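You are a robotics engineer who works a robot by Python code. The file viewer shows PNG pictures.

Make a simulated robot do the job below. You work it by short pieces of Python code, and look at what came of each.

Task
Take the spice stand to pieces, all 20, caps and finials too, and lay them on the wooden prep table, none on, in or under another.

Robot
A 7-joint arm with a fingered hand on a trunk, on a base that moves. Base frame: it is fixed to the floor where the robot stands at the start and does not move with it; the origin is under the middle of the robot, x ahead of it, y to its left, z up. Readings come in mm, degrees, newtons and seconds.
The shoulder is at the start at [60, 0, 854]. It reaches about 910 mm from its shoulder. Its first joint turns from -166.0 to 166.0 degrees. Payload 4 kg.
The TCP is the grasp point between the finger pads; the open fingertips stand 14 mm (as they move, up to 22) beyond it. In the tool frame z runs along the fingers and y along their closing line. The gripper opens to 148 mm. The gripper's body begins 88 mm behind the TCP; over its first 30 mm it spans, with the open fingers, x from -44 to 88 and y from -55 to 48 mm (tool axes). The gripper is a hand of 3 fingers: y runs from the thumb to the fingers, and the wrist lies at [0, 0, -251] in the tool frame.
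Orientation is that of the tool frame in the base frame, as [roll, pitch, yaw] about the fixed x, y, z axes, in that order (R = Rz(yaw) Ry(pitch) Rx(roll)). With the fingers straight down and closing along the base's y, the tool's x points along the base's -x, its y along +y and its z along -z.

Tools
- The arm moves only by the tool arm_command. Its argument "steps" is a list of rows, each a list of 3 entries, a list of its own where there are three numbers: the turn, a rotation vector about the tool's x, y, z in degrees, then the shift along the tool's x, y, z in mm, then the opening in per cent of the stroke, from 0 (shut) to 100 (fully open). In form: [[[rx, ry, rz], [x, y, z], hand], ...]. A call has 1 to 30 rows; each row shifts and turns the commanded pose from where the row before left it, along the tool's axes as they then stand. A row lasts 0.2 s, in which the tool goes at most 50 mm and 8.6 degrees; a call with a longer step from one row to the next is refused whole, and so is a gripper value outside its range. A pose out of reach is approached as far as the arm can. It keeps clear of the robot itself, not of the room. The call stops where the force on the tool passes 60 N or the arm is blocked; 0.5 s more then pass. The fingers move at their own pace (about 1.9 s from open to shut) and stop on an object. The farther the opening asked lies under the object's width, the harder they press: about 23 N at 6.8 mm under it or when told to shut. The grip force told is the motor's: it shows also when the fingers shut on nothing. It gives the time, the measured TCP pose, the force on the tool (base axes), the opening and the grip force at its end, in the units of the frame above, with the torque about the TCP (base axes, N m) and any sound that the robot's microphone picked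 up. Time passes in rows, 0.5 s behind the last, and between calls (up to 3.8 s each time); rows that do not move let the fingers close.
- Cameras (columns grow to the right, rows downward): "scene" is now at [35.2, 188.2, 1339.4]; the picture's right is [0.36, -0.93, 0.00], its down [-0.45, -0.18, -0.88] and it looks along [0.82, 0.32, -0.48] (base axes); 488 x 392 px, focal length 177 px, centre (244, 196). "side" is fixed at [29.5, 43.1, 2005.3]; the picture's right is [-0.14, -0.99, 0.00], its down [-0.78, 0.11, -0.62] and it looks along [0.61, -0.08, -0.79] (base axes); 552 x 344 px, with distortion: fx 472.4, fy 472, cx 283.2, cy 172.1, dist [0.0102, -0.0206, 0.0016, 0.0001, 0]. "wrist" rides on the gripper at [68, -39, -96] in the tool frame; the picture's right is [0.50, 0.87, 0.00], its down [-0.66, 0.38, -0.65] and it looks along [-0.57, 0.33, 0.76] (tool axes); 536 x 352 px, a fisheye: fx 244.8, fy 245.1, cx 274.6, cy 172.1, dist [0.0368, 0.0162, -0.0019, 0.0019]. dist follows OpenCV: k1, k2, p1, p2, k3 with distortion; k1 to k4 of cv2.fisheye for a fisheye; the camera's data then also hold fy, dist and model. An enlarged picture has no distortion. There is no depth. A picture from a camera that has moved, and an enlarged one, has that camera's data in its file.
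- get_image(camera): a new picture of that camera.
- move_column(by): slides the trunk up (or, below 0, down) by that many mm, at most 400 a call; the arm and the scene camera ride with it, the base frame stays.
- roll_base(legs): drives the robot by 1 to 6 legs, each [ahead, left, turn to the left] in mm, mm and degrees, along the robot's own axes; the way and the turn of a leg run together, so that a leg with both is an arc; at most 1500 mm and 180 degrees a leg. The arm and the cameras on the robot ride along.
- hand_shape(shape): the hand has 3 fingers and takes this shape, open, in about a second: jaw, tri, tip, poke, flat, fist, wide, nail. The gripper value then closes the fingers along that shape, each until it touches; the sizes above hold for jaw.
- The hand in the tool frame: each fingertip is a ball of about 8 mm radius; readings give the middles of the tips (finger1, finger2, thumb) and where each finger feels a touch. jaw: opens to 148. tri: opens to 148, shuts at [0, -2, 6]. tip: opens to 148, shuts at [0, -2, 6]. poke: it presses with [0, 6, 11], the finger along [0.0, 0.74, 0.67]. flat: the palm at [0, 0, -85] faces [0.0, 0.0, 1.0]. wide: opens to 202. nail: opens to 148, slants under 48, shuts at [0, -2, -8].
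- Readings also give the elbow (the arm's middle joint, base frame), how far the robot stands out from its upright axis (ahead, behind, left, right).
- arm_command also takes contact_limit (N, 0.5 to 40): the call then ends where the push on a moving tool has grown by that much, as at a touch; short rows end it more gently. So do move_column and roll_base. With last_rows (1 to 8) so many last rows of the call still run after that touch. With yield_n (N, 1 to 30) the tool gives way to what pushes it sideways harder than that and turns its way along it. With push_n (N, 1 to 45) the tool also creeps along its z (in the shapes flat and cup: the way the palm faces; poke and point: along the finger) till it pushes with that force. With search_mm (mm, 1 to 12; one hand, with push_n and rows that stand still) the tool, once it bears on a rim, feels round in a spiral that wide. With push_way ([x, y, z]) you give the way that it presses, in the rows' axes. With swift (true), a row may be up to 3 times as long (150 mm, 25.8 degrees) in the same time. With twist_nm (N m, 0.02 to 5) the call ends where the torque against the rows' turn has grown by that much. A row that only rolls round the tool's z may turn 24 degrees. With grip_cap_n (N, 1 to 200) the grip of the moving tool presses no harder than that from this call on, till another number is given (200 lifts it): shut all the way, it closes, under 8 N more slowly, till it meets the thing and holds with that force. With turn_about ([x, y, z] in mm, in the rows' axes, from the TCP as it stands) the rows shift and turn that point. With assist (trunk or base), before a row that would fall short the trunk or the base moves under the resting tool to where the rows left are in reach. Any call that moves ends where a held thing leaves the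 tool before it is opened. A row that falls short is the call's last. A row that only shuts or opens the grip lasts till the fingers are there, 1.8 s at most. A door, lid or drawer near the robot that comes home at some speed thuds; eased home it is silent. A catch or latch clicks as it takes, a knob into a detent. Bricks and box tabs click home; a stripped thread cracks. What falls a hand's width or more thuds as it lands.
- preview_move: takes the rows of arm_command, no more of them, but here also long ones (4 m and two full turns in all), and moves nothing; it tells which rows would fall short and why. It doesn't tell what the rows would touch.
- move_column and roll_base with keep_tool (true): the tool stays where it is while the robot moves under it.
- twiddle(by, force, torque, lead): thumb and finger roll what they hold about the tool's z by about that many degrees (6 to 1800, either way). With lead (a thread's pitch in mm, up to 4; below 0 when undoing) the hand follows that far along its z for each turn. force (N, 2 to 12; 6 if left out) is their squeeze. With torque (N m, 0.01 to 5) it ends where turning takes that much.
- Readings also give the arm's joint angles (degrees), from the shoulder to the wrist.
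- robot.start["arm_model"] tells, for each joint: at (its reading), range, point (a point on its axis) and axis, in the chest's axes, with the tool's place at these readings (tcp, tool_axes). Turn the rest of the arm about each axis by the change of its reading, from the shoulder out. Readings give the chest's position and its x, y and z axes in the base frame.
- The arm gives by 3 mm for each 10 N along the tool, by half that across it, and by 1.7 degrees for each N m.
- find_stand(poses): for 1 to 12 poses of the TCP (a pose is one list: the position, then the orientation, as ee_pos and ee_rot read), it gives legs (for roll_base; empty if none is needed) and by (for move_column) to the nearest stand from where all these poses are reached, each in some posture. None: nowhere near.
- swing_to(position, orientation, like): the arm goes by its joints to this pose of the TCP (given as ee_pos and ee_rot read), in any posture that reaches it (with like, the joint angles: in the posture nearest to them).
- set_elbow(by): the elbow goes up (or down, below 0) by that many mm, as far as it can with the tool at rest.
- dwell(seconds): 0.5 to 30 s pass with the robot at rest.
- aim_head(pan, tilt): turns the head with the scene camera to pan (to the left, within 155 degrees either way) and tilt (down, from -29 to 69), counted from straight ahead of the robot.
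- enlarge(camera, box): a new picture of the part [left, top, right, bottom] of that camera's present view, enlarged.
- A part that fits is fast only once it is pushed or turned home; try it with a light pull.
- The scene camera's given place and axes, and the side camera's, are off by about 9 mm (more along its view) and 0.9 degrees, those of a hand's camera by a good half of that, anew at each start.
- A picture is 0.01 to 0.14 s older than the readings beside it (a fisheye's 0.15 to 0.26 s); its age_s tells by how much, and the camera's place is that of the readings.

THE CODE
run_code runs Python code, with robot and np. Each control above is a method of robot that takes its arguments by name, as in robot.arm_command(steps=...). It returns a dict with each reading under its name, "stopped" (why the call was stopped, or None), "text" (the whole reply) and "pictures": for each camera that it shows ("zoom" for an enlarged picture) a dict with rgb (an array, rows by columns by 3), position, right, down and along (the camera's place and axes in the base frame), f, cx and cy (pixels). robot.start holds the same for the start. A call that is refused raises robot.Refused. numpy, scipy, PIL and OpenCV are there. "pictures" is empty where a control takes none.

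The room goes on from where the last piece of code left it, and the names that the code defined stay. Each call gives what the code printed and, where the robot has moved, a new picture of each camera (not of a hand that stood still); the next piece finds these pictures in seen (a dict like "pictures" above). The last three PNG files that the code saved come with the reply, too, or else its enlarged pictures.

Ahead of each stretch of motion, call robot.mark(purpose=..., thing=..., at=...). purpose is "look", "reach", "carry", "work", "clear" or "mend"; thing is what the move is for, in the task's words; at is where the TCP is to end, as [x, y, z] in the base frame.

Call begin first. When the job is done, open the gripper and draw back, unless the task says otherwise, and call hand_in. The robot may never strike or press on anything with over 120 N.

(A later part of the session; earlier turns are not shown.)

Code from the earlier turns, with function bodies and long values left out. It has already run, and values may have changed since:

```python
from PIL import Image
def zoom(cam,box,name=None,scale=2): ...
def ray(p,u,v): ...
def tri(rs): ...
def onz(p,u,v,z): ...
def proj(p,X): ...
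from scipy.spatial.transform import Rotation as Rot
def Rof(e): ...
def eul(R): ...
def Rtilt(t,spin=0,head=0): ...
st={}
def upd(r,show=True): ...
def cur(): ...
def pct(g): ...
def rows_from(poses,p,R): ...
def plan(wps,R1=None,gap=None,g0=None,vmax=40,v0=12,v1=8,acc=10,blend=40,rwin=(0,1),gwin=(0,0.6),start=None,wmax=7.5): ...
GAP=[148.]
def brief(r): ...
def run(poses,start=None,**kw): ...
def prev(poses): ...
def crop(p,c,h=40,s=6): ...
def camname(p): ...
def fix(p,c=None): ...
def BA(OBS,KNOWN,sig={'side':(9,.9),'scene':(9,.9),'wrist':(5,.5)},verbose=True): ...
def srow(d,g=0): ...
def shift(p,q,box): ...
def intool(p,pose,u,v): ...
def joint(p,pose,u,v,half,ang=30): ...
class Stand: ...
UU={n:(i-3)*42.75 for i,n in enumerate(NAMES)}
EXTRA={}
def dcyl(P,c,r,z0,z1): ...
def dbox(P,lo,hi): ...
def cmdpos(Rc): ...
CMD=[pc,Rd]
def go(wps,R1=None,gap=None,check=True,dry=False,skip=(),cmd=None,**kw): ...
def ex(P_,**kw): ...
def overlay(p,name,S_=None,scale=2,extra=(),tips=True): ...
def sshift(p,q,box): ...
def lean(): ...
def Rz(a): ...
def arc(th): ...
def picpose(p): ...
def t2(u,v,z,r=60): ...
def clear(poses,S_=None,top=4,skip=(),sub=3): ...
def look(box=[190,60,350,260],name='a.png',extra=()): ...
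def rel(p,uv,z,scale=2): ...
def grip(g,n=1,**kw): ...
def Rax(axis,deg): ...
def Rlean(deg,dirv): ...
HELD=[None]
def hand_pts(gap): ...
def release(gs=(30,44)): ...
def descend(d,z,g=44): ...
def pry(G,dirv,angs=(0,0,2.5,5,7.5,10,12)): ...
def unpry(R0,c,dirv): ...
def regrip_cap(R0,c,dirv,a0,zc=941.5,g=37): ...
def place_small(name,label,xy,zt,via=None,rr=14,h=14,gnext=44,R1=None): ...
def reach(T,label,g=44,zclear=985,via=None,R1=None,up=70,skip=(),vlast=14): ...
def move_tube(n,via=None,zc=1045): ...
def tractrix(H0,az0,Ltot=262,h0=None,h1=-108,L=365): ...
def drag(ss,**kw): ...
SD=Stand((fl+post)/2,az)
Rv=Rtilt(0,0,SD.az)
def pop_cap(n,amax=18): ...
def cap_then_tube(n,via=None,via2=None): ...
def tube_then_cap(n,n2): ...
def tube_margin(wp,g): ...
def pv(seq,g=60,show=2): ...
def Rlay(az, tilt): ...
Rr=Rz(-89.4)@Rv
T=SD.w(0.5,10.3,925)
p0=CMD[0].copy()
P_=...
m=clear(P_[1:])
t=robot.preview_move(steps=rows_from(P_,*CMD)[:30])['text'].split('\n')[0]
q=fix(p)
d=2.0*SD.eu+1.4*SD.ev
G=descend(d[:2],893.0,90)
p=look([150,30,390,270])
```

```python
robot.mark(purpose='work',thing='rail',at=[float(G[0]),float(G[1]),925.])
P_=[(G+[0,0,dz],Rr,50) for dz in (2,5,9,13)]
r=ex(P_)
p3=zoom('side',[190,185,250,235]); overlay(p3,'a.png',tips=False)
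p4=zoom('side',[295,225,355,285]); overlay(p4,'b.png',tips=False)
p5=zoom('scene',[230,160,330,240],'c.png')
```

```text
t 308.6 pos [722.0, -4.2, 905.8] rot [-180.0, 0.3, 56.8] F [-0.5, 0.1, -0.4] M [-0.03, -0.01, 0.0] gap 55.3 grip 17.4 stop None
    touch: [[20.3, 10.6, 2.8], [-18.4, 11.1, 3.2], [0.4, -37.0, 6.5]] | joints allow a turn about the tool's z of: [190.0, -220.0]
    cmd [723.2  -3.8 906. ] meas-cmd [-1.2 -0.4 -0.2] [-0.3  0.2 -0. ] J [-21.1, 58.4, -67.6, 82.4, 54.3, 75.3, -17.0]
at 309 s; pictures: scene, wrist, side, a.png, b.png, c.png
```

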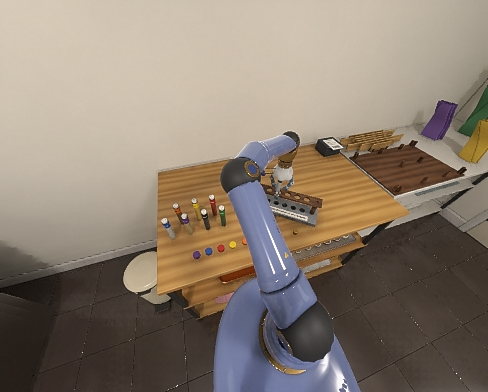

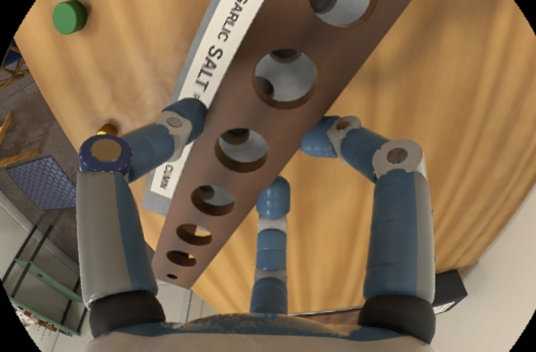

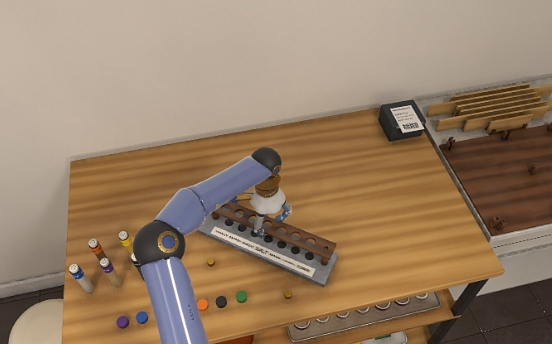

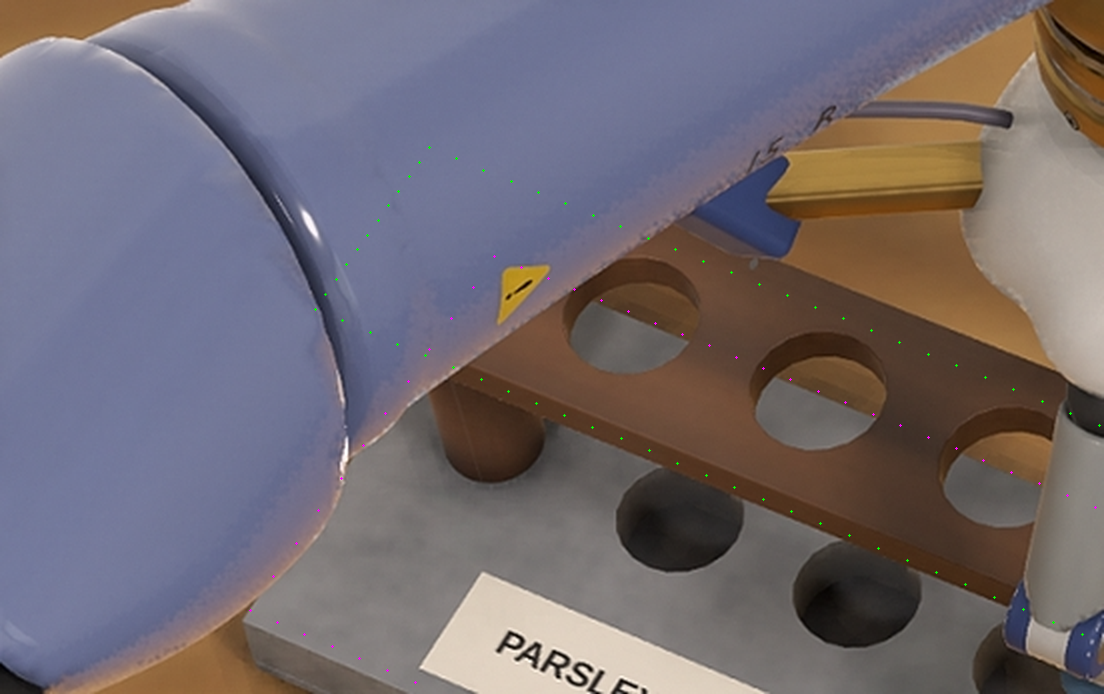

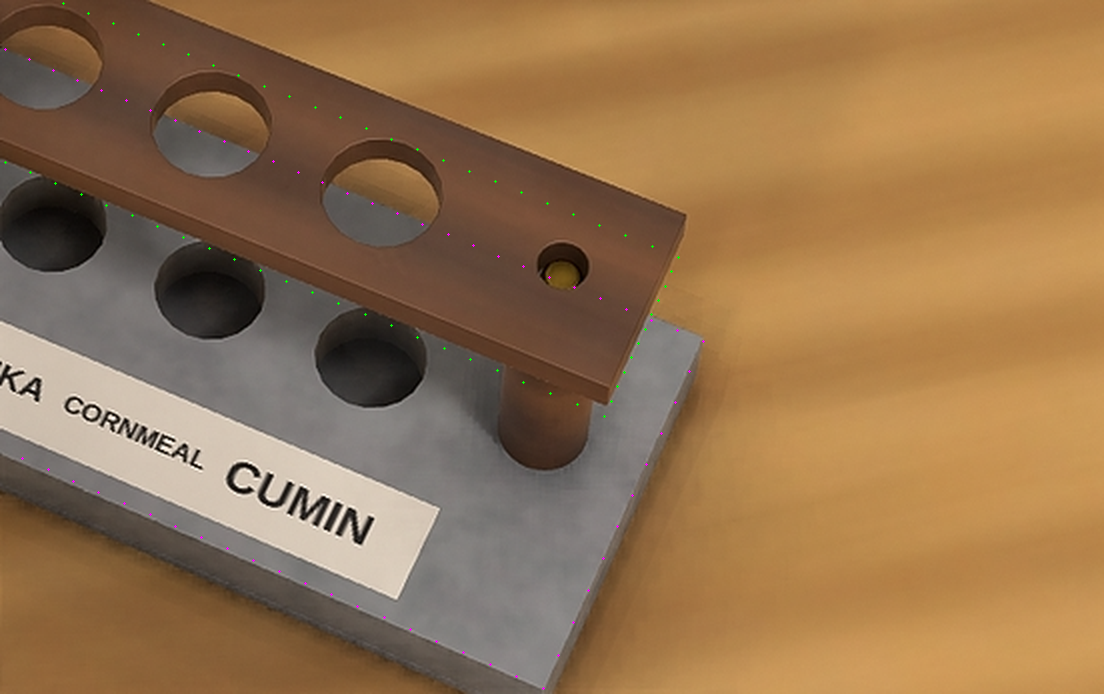

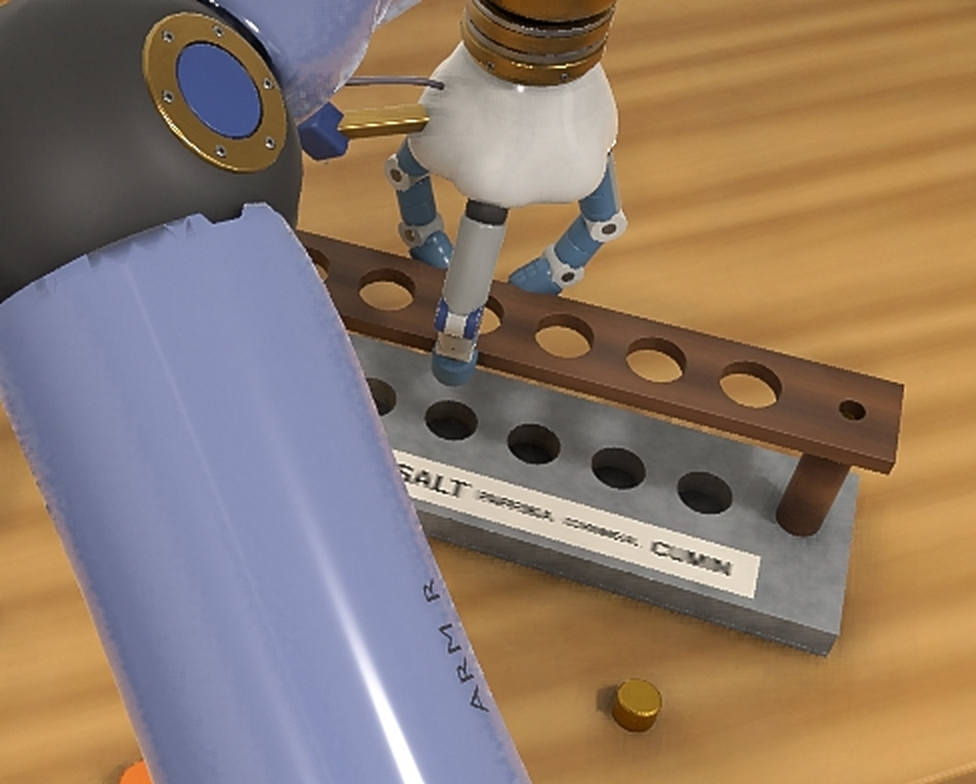

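```python
SD.off.add('rail'); SD.off.discard('fin_L'); SD.off.discard('fin_R')   # finial model stands in for the pegs
Rp=Rlean(3,SD.ev)@Rr
print('tool z',Rp[:,2],'y',Rp[:,1])
X=SD.w(-15,112,816.0); p0=CMD[0].copy()
GAP[0]=50
P_=plan([p0+[0,0,34],SD.w(-8,70,935),[X[0],X[1],890],[X[0],X[1],826]],Rp,50,start=CMD,blend=[14,40,40,40],vmax=30,v0=6,v1=7,acc=6,rwin=(0.2,0.8))
P_+=[(np.array([X[0],X[1],816.0+dz]),Rp,50) for dz in (5,2,0)]
for q_ in P_: print(np.round(SD.l(q_[0])),end=' ')
m=clear([(a,b,66) for a,b,c in P_[1:]],skip=('table',)); m2=clear([(P_[-1][0],Rp,86)]*2,skip=('table',))
t=robot.preview_move(steps=rows_from(P_,*CMD)[:30])['text'].split('\n')[0]; print(t)
assert m>4 and m2>3 and 'every row' in t
robot.mark(purpose='carry',thing='rail',at=[float(X[0]),float(X[1]),816.])
r=ex(P_)
p=look([150,30,390,270])
```

```text
tool z [-0.  0. -1.] y [ 0.8 -0.5 -0.1]
[  2.  12. 915.] [  2.  12. 930.] [ -0.  28. 939.] [ -5.  54. 935.] [-10.  81. 922.] [-13. 100. 900.] [-15. 110. 874.] [-15. 112. 852.] [-15. 112. 836.] [-15. 112. 826.] [-15. 112. 821.] [-15. 112. 818.] [-15. 112. 816.] clear: [('base', (20.8, 'th', 11.0)), ('fin_L', (110.9, 'cam', 11.0)), ('post_L', (115.0, 'cam', 11.0)), ('fin_R', (126.4, 'f2', 0.0))]
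clear: [('base', (13.3, 'th', 0.0)), ('fin_L', (110.9, 'cam', 0.0)), ('post_L', (115.0, 'cam', 1.0)), ('fin_R', (137.1, 'palm', 0.0))]
every row is in reach
t 311.4 pos [794.8, -73.7, 815.2] rot [-176.9, -0.2, 56.7] F [-0.9, 0.4, -0.7] M [0.03, 0.01, -0.01] gap 55.5 grip 18.0 stop None
    touch: [[20.9, 9.4, 3.7], [-18.6, 11.4, 4.5], [0.0, -37.0, 6.0]] | joints allow a turn about the tool's z of: [180.0, -170.0]
    cmd [797.3 -73.6 816. ] meas-cmd [-2.5 -0.1 -0.8] [ 0.2 -0.  -0.1] J [2.4, 78.1, -60.8, 43.8, 60.0, 82.7, -7.1]
pic pose [794.7 -75.7 816.6] local [-18.2 110.9 816.6]
at 311 s; pictures: scene, wrist, side, a.png
```

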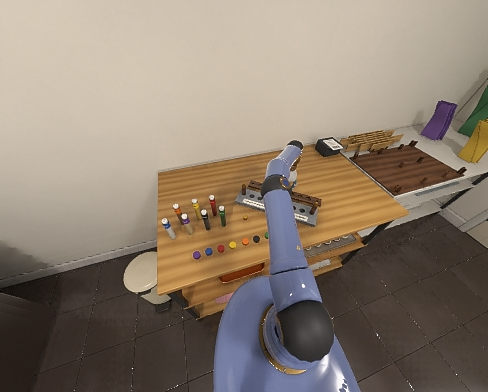

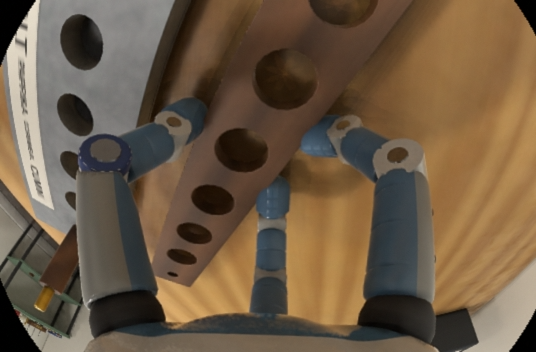

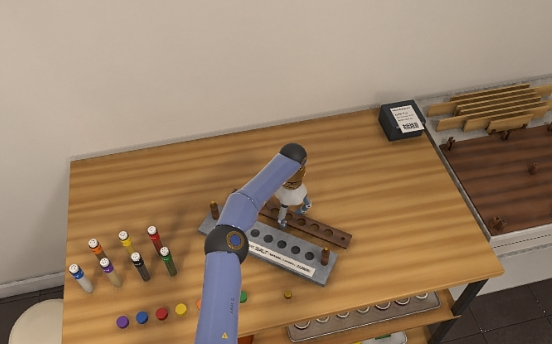

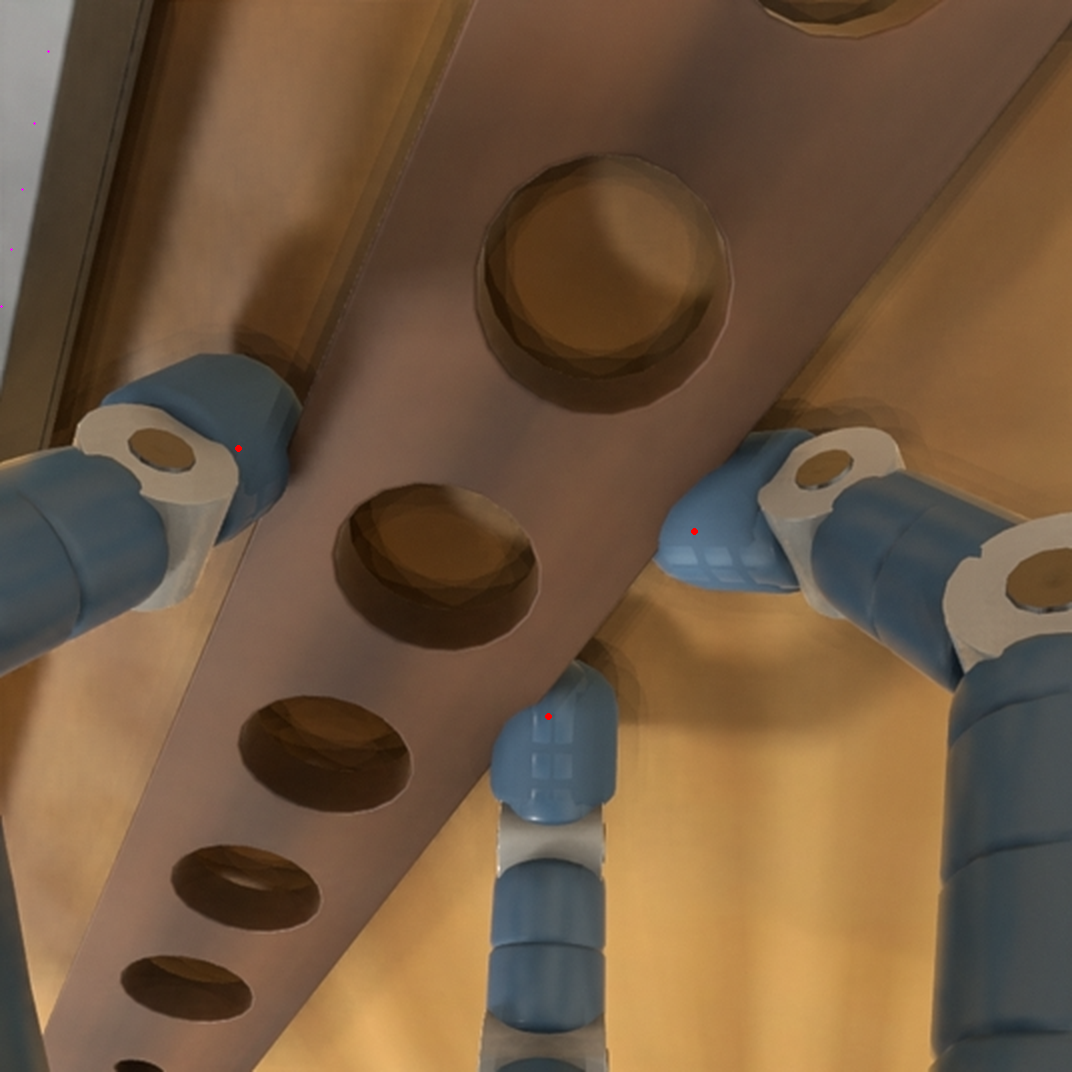

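```python
AM=robot.start['arm_model']
def FK(q,chest=None):
    chest=np.array(st['chest position']) if chest is None else chest
    pts=np.array(AM['point'],float); ax=np.array(AM['axis'],float); ax/=np.linalg.norm(ax,axis=1)[:,None]
    R=np.eye(3); t=np.zeros(3); J=[]
    for i in range(7):
        J.append((R@pts[i]+t+chest,R@ax[i]))
        Ri=Rot.from_rotvec(ax[i]*np.radians(q[i]-AM['at'][i])).as_matrix()
        t=R@(pts[i]-Ri@pts[i])+t; R=R@Ri
    return R@np.array(AM['tcp'])+t+chest, R@np.array(AM['tool_axes']).T, J
p_,R_,J_=FK(st['joint angles']); print(p_,eul(R_),st['ee_pos'],st['ee_rot'],J_[3][0],st['elbow'])
def IK(q,P,R,it=30):
    q=np.array(q,float); lo,hi=np.array(AM['range']).T
    for _ in range(it):
        p,Rc,J=FK(q); e=np.r_[(P-p)/200,Rot.from_matrix(R@Rc.T).as_rotvec()]
        if np.linalg.norm(e)<1e-4: break
        A=np.array([np.r_[np.cross(a,p-o)/200,a] for o,a in J]).T
        q=np.clip(q+np.degrees(A.T@np.linalg.solve(A@A.T+1e-3*np.eye(6),e)),lo,hi)
    return q,np.linalg.norm(e)
def Rf1(az,tilt):
    # finger 1 on the far side (on top when tilted); fingers point along az
    return Rlay(az,tilt)@Rot.from_euler('z',-120,degrees=True).as_matrix()
print(eul(Rf1(-33.4,0)), Rf1(-33.4,0)@np.array([np.cos(np.radians(30)),np.sin(np.radians(30)),0]))
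def simik(q,seq,start):
    p,R=start
    for X,R1 in seq:
        P_=plan([X],R1,40,start=(p,R),vmax=20,v0=20,v1=20,wmax=4)
        mx=0
        for a,b,c in P_:
            q2,e=IK(q,a,b); mx=max(mx,np.abs(q2-q).max()); q=q2
        p,R=P_[-1][0],P_[-1][1]; J=FK(q)[2]
        print(np.round(X),np.round(q),'err %.3f maxstep %.1f'%(e,mx),'elbow',np.round(J[3][0]),'wrist',np.round(J[5][0]))
    return q,(p,R)
print('R first')
q,s=simik(st['joint angles'],[(SD.w(-173,0,930),Rf1(-40,0)),(np.array([670,-320,828]),Rf1(-45,73)),(SD.w(174,0,930),Rf1(0,0)),(np.array([960,200,828]),Rf1(0,73))],CMD)
print('L first')
q,s=simik(st['joint angles'],[(SD.w(174,0,930),Rf1(0,0)),(np.array([960,200,828]),Rf1(0,73)),(SD.w(-173,0,930),Rf1(-30,0)),(np.array([670,-320,828]),Rf1(-35,73))],CMD)
q_=fix(seen['side']); print([np.round(onz(q_,u,v,800.5)) for u,v in [(70,161),(380,107),(503,273),(250,130)]])
```

```text
[795.8 -70.6 816.9] [-176.8   -0.1   56.8] [np.float64(794.675139732), np.float64(-75.729544108), np.float64(816.6400359980001)] [np.float64(-176.95272026325094), np.float64(0.00609983190557129), np.float64(56.65782088242648)] [ 541.6  105.  1108.2] [541.1, 106.0, 1102.5]
[180.    0.   -3.4] [ 0.8 -0.6  0. ]
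R first
[ 617. -144.  930.] [ -9.  60. -79.  90.  60.  80.  24.] err 0.000 maxstep 4.7 elbow [ 508.  161. 1217.] wrist [ 617. -144. 1181.]
[ 670 -320  828] [  7.  74. -48. 110. 164.  60. -72.] err 0.460 maxstep 23.1 elbow [ 534.   83. 1127.] wrist [ 490. -148.  902.]
[808. 146. 930.] [-23.  59. -54.  59.  44.  80.  38.] err 0.000 maxstep 19.2 elbow [ 498.  240. 1211.] wrist [ 808.  146. 1181.]
[960 200 828] [-50. 111. -88.  86. 164.  39. -14.] err 0.305 maxstep 28.0 elbow [442. 366. 935.] wrist [718. 197. 904.]
L first
[808. 146. 930.] [-27.  66. -69.  59.  59.  86.  34.] err 0.000 maxstep 3.9 elbow [ 504.  262. 1182.] wrist [ 808.  146. 1181.]
[960 200 828] [-50. 113. -91.  86. 164.  39. -10.] err 0.294 maxstep 18.1 elbow [439. 363. 923.] wrist [718. 197. 904.]
[ 617. -144.  930.] [  -8.   85. -105.   90.   85.  105.    6.] err 0.000 maxstep 7.5 elbow [ 547.  161. 1093.] wrist [ 617. -144. 1181.]
[ 670 -320  828] [ 21.  67. -37. 107. 164.  67. -83.] err 0.097 maxstep 20.9 elbow [ 502.   14. 1159.] wrist [ 473. -182.  901.]
[array([1106.,  617.,  800.]), array([1218., -465.,  800.]), array([ 533., -634.,  800.]), array([1166.,   14.,  800.])]
at 311 s; pictures: none, as the robot has not moved
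```

```python
print(eul(Rlay(-124,0)))
for azg in (-124,-100):
    print('grasp az',azg)
    q,s=simik(st['joint angles'],[(SD.w(-173,0,930),Rlay(azg,0)),(np.array([630,-375,828]),Rlay(-100,73)),(SD.w(174,0,930),Rlay(azg,0)),(np.array([730,-385,828]),Rlay(-95,73))],CMD)
for azg in (-75,):
    print('grasp az',azg)
    q,s=simik(st['joint angles'],[(SD.w(-173,0,930),Rlay(azg,0)),(np.array([650,-375,828]),Rlay(-75,73)),(SD.w(174,0,930),Rlay(azg,0)),(np.array([760,-375,828]),Rlay(-75,73))],CMD)
r=pv([(SD.w(-15,112,900),Rr),(SD.w(-173,0,930),Rlay(-124,0)),((630,-375,900),Rlay(-100,60)),((630,-375,828),Rlay(-100,73))],show=8)
r=pv([(SD.w(-15,112,900),Rr),(SD.w(174,0,930),Rlay(-124,0)),((730,-385,900),Rlay(-100,60)),((730,-385,828),Rlay(-95,73))],show=8)
```

```text
[180.   0. 146.]
grasp az -124
[ 617. -144.  930.] [  -1.   45.  -58.   90.   41.   68. -121.] err 0.000 maxstep 5.8 elbow [ 464.  126. 1279.] wrist [ 617. -144. 1181.]
[ 630 -375  828] [ -6. 104. -81.  76.  26.  28. -98.] err 0.000 maxstep 4.6 elbow [538. 149. 972.] wrist [ 672. -139.  901.]
[808. 146. 930.] [-25.  62. -60.  59.  50.  83. -80.] err 0.000 maxstep 3.1 elbow [ 500.  250. 1200.] wrist [ 808.  146. 1181.]
[ 730 -385  828] [  6. 104. -87.  46.  21.  41. -92.] err 0.000 maxstep 3.3 elbow [531.  83. 972.] wrist [ 751. -146.  901.]
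grasp az -100
[ 617. -144.  930.] [   1.   43.  -54.   90.   37.   66. -143.] err 0.000 maxstep 5.4 elbow [ 456.  118. 1287.] wrist [ 617. -144. 1181.]
[ 630 -375  828] [  -6.  105.  -84.   76.   31.   29. -101.] err 0.000 maxstep 5.2 elbow [536. 150. 964.] wrist [ 672. -139.  901.]
[808. 146. 930.] [ -24.   61.  -58.   59.   48.   82. -103.] err 0.000 maxstep 3.3 elbow [ 499.  246. 1204.] wrist [ 808.  146. 1181.]
[ 730 -385  828] [  6. 105. -90.  46.  25.  42. -93.] err 0.000 maxstep 4.5 elbow [530.  83. 968.] wrist [ 751. -146.  901.]
grasp az -75
[ 617. -144.  930.] [   3.   41.  -49.   90.   33.   64. -165.] err 0.000 maxstep 5.2 elbow [ 448.  110. 1294.] wrist [ 617. -144. 1181.]
[ 650 -375  828] [   5.   75.  -46.   94.   50.  -28. -162.] err 0.000 maxstep 5.5 elbow [ 539.   96. 1116.] wrist [ 588. -143.  901.]
[808. 146. 930.] [ -26.   64.  -66.   59.   56.   85. -131.] err 0.000 maxstep 6.9 elbow [ 503.  258. 1189.] wrist [ 808.  146. 1181.]
[ 760 -375  828] [  -3.  107.  -89.   67.   60.   13. -133.] err 0.000 maxstep 5.0 elbow [533. 132. 955.] wrist [ 698. -143.  901.]
every row is in reach | fingertips at the last pose, as now bent (base frame): [[606.0, -369.0, 812.0], [645.0, -376.0, 812.0], [623.0, -392.0, 866.0]]
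every row is in reach | fingertips at the last pose, as now bent (base frame): [[706.0, -382.0, 812.0], [746.0, -385.0, 812.0], [725.0, -403.0, 866.0]]
at 311 s; pictures: scene, wrist, side
```

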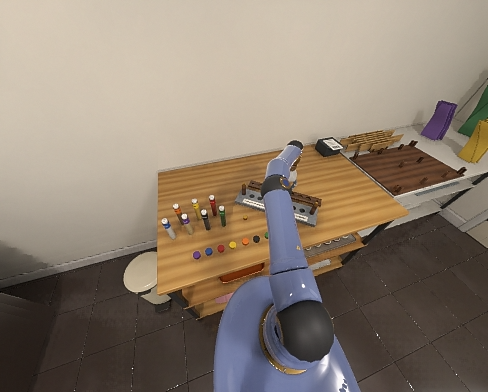

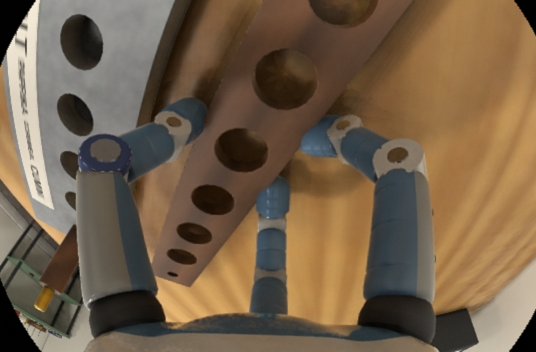

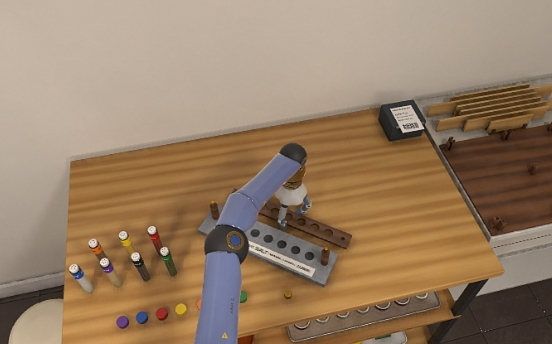

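```python
robot.mark(purpose='clear',thing='rail',at=[797.,-74.,880.])
r=ex([(CMD[0]+[0,0,0.3],CMD[1],g) for g in (66,78,86)]); GAP[0]=86
for i,u in enumerate(np.arange(-190,160,30)): EXTRA['rail%d'%i]=(SD.w(u,99,0)[:2],26,11)
T=SD.w(-174,-0.5,925); p0=CMD[0].copy()
P_=plan([p0+[0,0,85],SD.w(-110,45,955),[T[0],T[1],962],[T[0],T[1],925]],Rv,44,start=CMD,blend=45,vmax=42,v0=6,v1=9,rwin=(0.08,0.93),gwin=(0.25,1),wmax=8.2)
print(len(P_))
m=clear(P_[1:]); t=robot.preview_move(steps=rows_from(P_,*CMD)[:30])['text'].split('\n')[0]; print(t); assert m>3 and 'every row' in t
robot.mark(purpose='reach',thing='right post',at=[float(T[0]),float(T[1]),880.])
r=ex(P_)
p=look()
```

```text
t 313.5 pos [795.3, -72.0, 816.4] rot [-176.9, -0.2, 56.7] F [0.2, -0.3, 1.0] M [-0.01, -0.02, 0.0] gap 85.8 grip 0.0 stop None
    mean force: [-0.23, -0.17, 0.69] | touch: [[44.0, 31.4, 15.2], -, -] | joints allow a turn about the tool's z of: [180.0, -170.0]
    cmd [797.3 -73.6 816.3] meas-cmd [-2.   1.6  0.1] [ 0.2 -0.  -0.1] J [2.4, 78.0, -60.8, 43.9, 59.9, 82.7, -7.1]
14
clear: [('fin_R', (15.2, 'f2', 12.0)), ('x_rail7', (23.3, 'f1', 0.0)), ('base', (24.0, 'th', 0.0)), ('x_rail8', (24.7, 'f1', 0.0))]
every row is in reach
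t 316.7 pos [613.1, -143.2, 925.1] rot [179.9, -0.3, 145.8] F [0.4, 0.2, -0.3] M [0.01, 0.0, 0.0] gap 43.3 grip 0.1 stop None
    joints allow a turn about the tool's z of: [310.0, -120.0]
    cmd [ 615.9 -144.5  925. ] meas-cmd [-2.8  1.3  0.1] [ 0.3  0.2 -0.4] J [-1.2, 44.9, -56.9, 91.1, 40.4, 66.8, -120.9]
pic pose [ 613.9 -144.1  925.7] local [-174.8   -2.4  925.7]
at 317 s; pictures: scene, wrist, side, a.png
```

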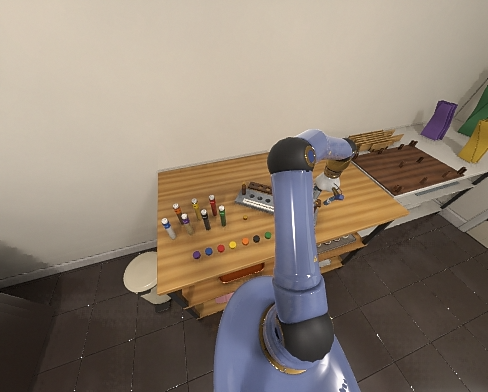

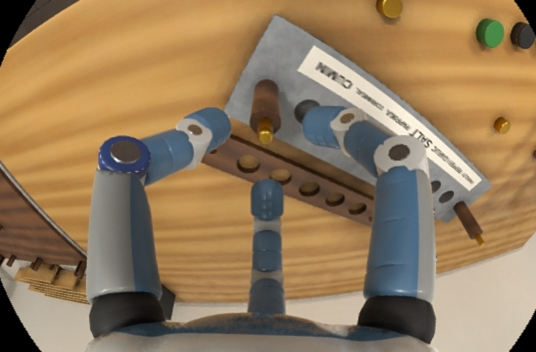

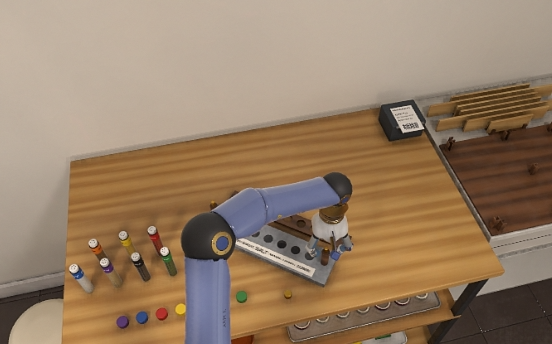

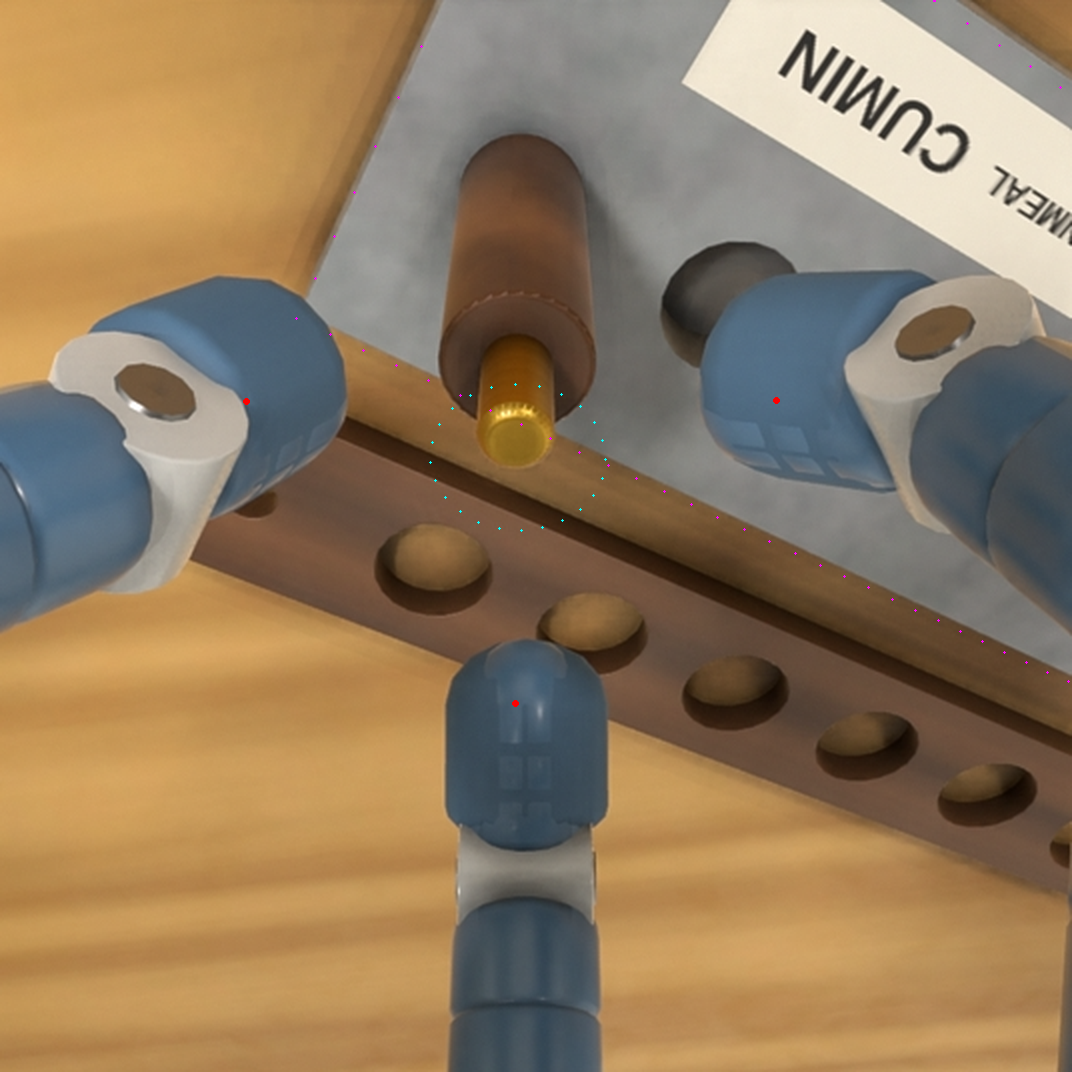

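```python
q=fix(p)
d=rel(p,(518,358),881.5); d2=rel(p,(514,437),901); 
print(np.linalg.norm(onz(q,440/2,358/2,881.5)-onz(q,596/2,358/2,881.5)), np.linalg.norm(onz(q,477/2,434/2,901)-onz(q,553/2,434/2,901)))
d3=rel(p,(522,192),821.5)
```

```text
thing [ 615.6 -144.5  881.5] [-174.2   -0.8  881.5] rel [  1.7  -0.5 -44.2]
thing [ 615.5 -144.7  901. ] [-174.4   -0.7  901. ] rel [  1.6  -0.7 -24.7]
20.92551972995202 9.239661989598885
thing [ 616.7 -144.8  821.5] [-173.9    0.3  821.5] rel [   2.8   -0.8 -104.2]
at 317 s; pictures: none, as the robot has not moved
```

```python
G=descend((1.5,-0.4),879.5,38)
r=grip(0,grip_cap_n=200)
robot.mark(purpose='work',thing='right post',at=[float(G[0]),float(G[1]),910.])
P_=[(G+[0,0,dz],Rv,0) for dz in (2,5,9,15,22,30)]
r=ex(P_)
p=look([190,40,350,240])
p4=zoom('side',[295,215,355,285],'b.png')
```

```text
t 317.9 pos [614.7, -144.7, 877.5] rot [179.8, -0.2, 145.8] F [1.2, -0.5, 0.6] M [0.01, 0.03, -0.02] gap 37.8 grip 0.0 stop None
    joints allow a turn about the tool's z of: [310.0, -120.0]
    cmd [ 617.4 -144.9  879.5] meas-cmd [-2.7  0.2 -2. ] [ 0.3  0.1 -0.4] J [0.3, 48.9, -54.0, 93.0, 44.0, 61.9, -123.1]
t 319.2 pos [614.9, -144.7, 877.7] rot [179.8, -0.1, 145.8] F [-0.8, -0.2, -0.7] M [-0.01, -0.01, -0.02] gap 16.2 grip 22.8 stop None
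    mean force: [-0.18, -0.07, 0.18] | touch: [[9.1, 5.9, 5.1], [-10.1, 7.4, 5.0], [0.3, -10.3, 5.2]] | joints allow a turn about the tool's z of: [310.0, -120.0]
    tips [[12.5, 8.1, 6.0], [-15.8, 8.5, 4.5], [-0.2, -14.1, 5.5]]
t 320.8 pos [614.3, -143.2, 909.3] rot [179.8, -0.1, 145.8] F [1.0, 0.4, -0.1] M [-0.01, 0.03, 0.02] gap 17.7 grip 22.6 stop None
    touch: [[8.5, 6.1, 5.0], [-10.8, 7.5, 4.8], [-0.3, -9.4, 5.2]] | joints allow a turn about the tool's z of: [310.0, -120.0]
    cmd [ 617.4 -144.9  909.5] meas-cmd [-3.1  1.7 -0.2] [ 0.2 -0.  -0.4] J [-1.2, 46.6, -56.9, 91.8, 42.3, 65.5, -122.0]
pic pose [ 615.5 -144.4  909.8] local [-174.2   -0.9  909.8]
at 321 s; pictures: scene, wrist, side, a.png, b.png
```

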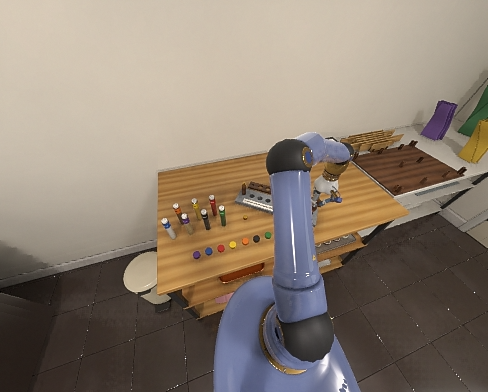

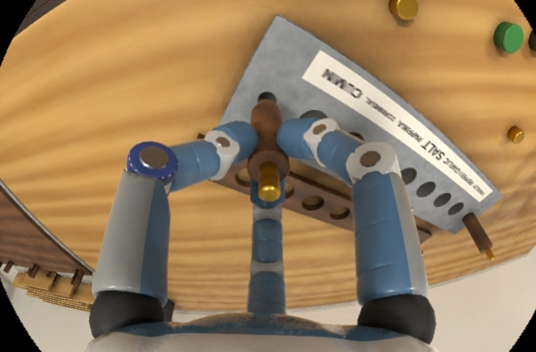

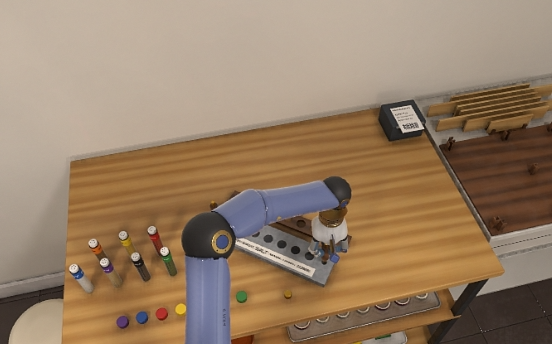

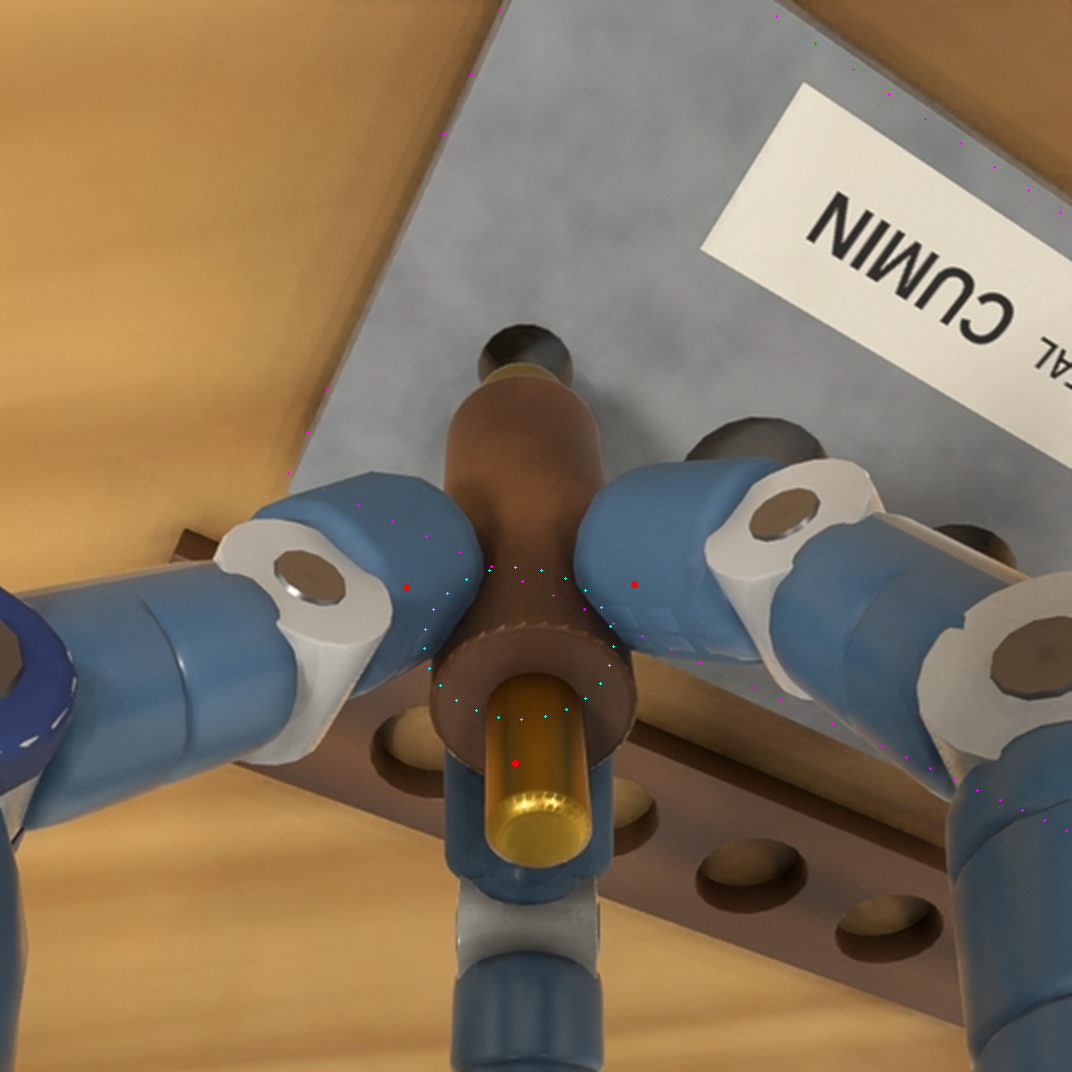

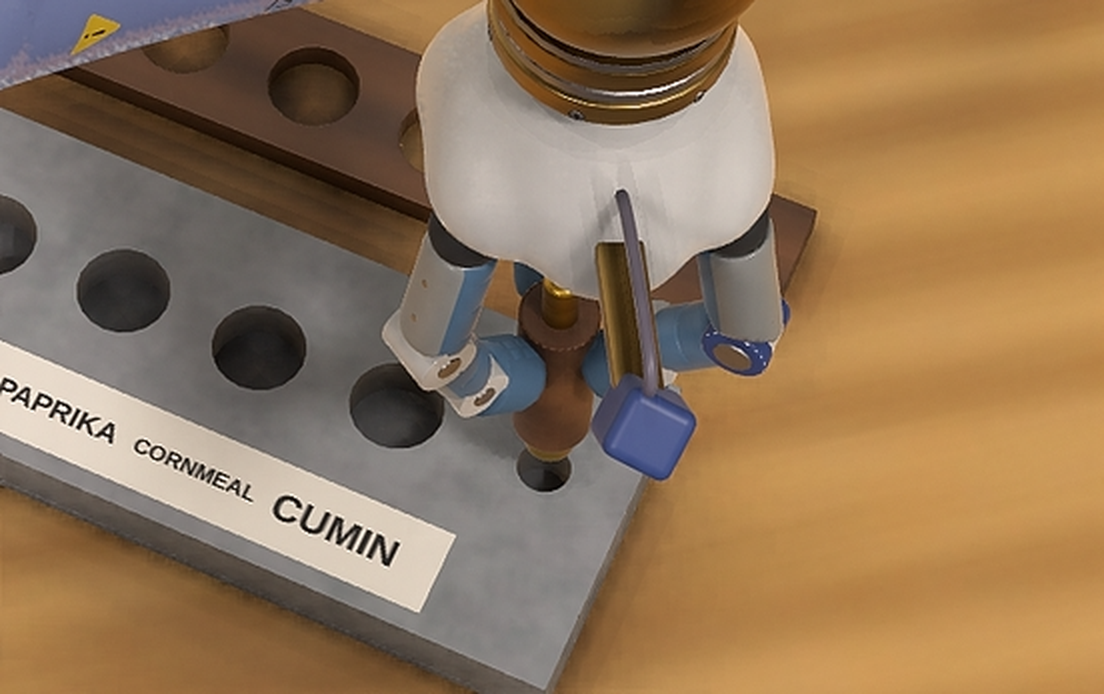

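```python
SD.off|={'post_R','fin_R'}; HELD[0]=(-24,78,10.5,21); GAP[0]=0
Rl=Rlay(-104,72); XR=np.array([632,-378,828.]); p0=CMD[0].copy()
P_=plan([p0+[0,-22,22],[628,-320,915],XR+[0,0,45],XR+[0,0,16]],Rl,0,start=CMD,blend=[20,50,40,40],vmax=36,v0=8,v1=8,rwin=(0.04,0.88),wmax=7.0)
print(len(P_),[np.round(a[0]).tolist() for a in P_])
m=clear(P_[1:]); clear([(XR,Rl,0)]*2,top=6); t=robot.preview_move(steps=rows_from(P_+[(XR,Rl,0)],*CMD)[:30])['text'].split('\n')[0]; print(t)
q=st['joint angles']
for a,b,c in P_+[(XR,Rl,0)]: q,e=IK(q,a,b)
print(np.round(q),FK(q)[2][3][0],FK(q)[2][5][0])
assert m>8 and 'every row' in t
robot.mark(purpose='carry',thing='right post',at=[float(a) for a in XR])
r=ex(P_); print(st['elbow'])
p=robot.get_image(camera='wrist')['pictures']['wrist']; Image.fromarray(p['rgb']).resize((1072,704),Image.LANCZOS).save('a.png')
p4=zoom('side',[300,190,430,300],'b.png')
p5=zoom('scene',[290,160,410,250],'c.png')
```

```text
14 [[617.0, -154.0, 918.0], [618.0, -171.0, 928.0], [619.0, -192.0, 929.0], [621.0, -213.0, 927.0], [622.0, -234.0, 924.0], [623.0, -254.0, 922.0], [625.0, -275.0, 920.0], [626.0, -296.0, 916.0], [628.0, -316.0, 911.0], [629.0, -336.0, 902.0], [630.0, -353.0, 891.0], [631.0, -368.0, 876.0], [632.0, -377.0, 856.0], [632.0, -378.0, 844.0]]
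clear: [('table', (12.1, 'held', 12.0)), ('x_rail0', (28.4, 'palm', 12.0)), ('base', (28.8, 'held', 0.0)), ('x_rail1', (49.0, 'palm', 12.0))]
clear: [('table', (-3.9, 'held', 0.0)), ('x_rail0', (15.6, 'palm', 0.0)), ('x_rail1', (41.5, 'palm', 0.0)), ('base', (52.8, 'palm', 1.0)), ('x_rail2', (70.0, 'palm', 0.0)), ('x_rail3', (98.8, 'palm', 0.0))]
every row is in reach
[ -3. 102. -81.  70.  22.  35. -94.] [540.  132.6 979.4] [ 689.7 -146.7  905.5]
t 324.1 pos [627.4, -376.3, 842.0] rot [-108.2, 0.0, 165.9] F [-0.1, 1.0, -0.9] M [0.03, -0.03, -0.02] gap 17.8 grip 23.1 stop None
    touch: [[9.1, 5.6, 4.5], [-10.6, 6.9, 5.6], [0.0, -9.8, 5.0]] | joints allow a turn about the tool's z of: [290.0, -120.0]
    cmd [ 632. -378.  844.] meas-cmd [-4.6  1.7 -2. ] [ 0.2 -0.  -0.1] J [-4.1, 99.6, -80.2, 71.8, 20.7, 34.1, -95.0]
[542.8, 135.5, 996.1]
at 324 s; pictures: scene, wrist, side, a.png, b.png, c.png
```

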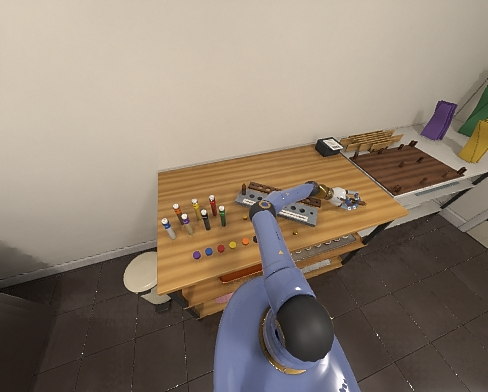

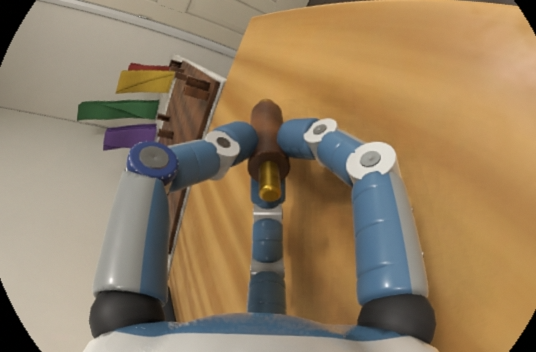

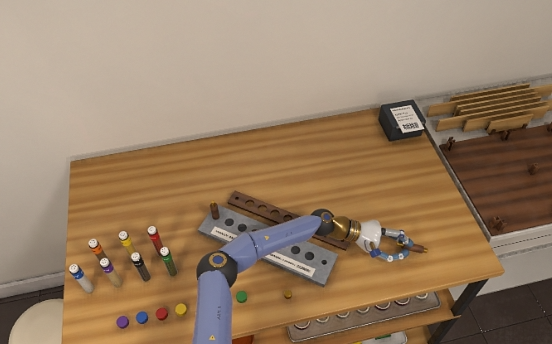

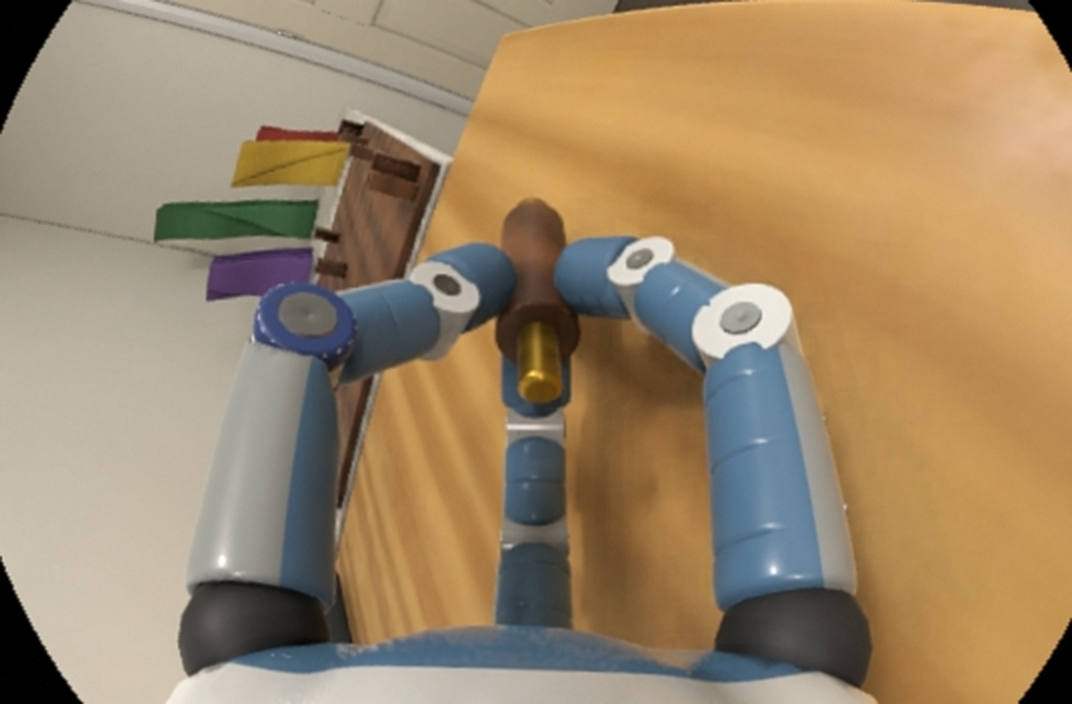

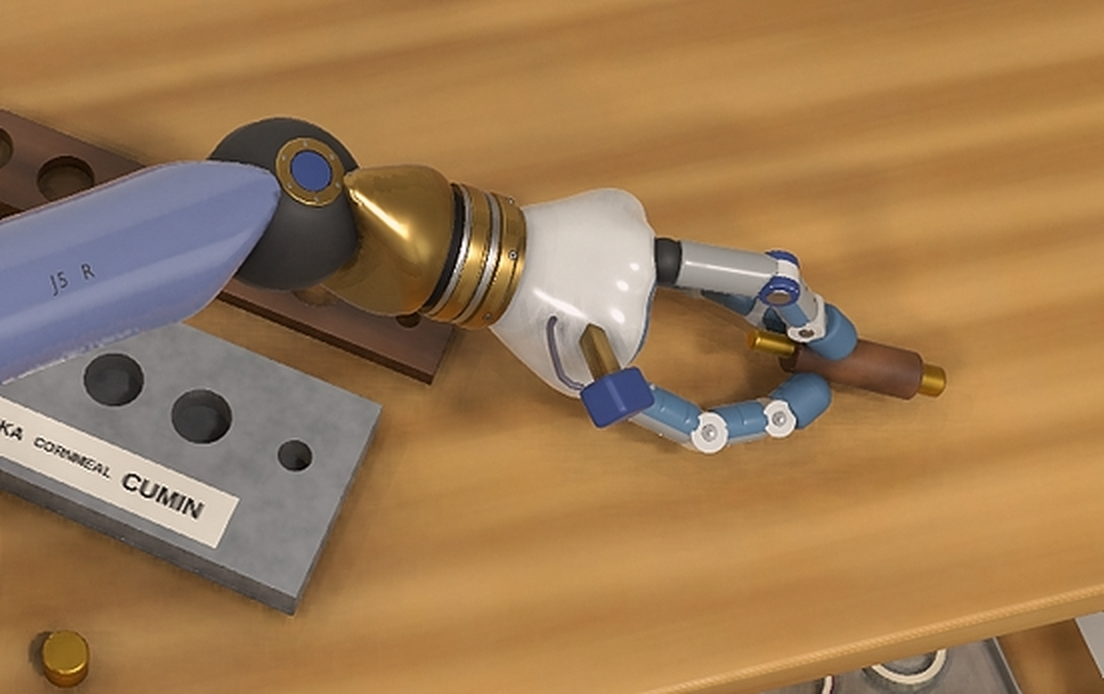

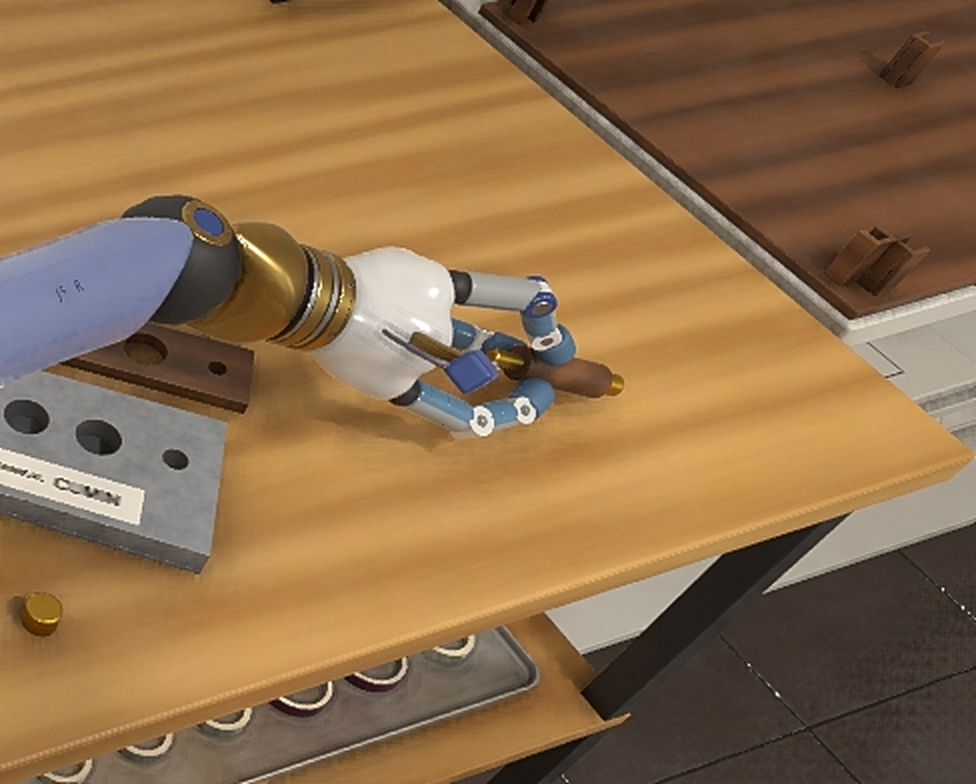

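```python
P_=[(np.array([XR[0],XR[1],z]),Rl,0) for z in (839,835,832,830,828.5)]
r=ex(P_,contact_limit=2.5,grip_cap_n=10)
print(st['elbow'])
p5=zoom('scene',[320,180,380,225],'c.png')
```

```text
t 325.6 pos [629.0, -377.1, 827.3] rot [-108.2, 0.0, 165.9] F [-0.3, -0.3, -0.2] M [-0.02, 0.04, -0.03] gap 16.8 grip 9.4 stop None
    touch: [[8.5, 7.3, 4.7], [-9.9, 6.9, 5.4], [-0.2, -9.0, 5.9]] | joints allow a turn about the tool's z of: [280.0, -120.0]
    cmd [ 632.  -378.   828.5] meas-cmd [-3.   0.9 -1.2] [ 0.2 -0.  -0.1] J [-3.5, 101.2, -80.0, 70.2, 20.6, 34.5, -93.4]
[542.6, 133.4, 985.7]
at 326 s; pictures: scene, wrist, side, c.png
```

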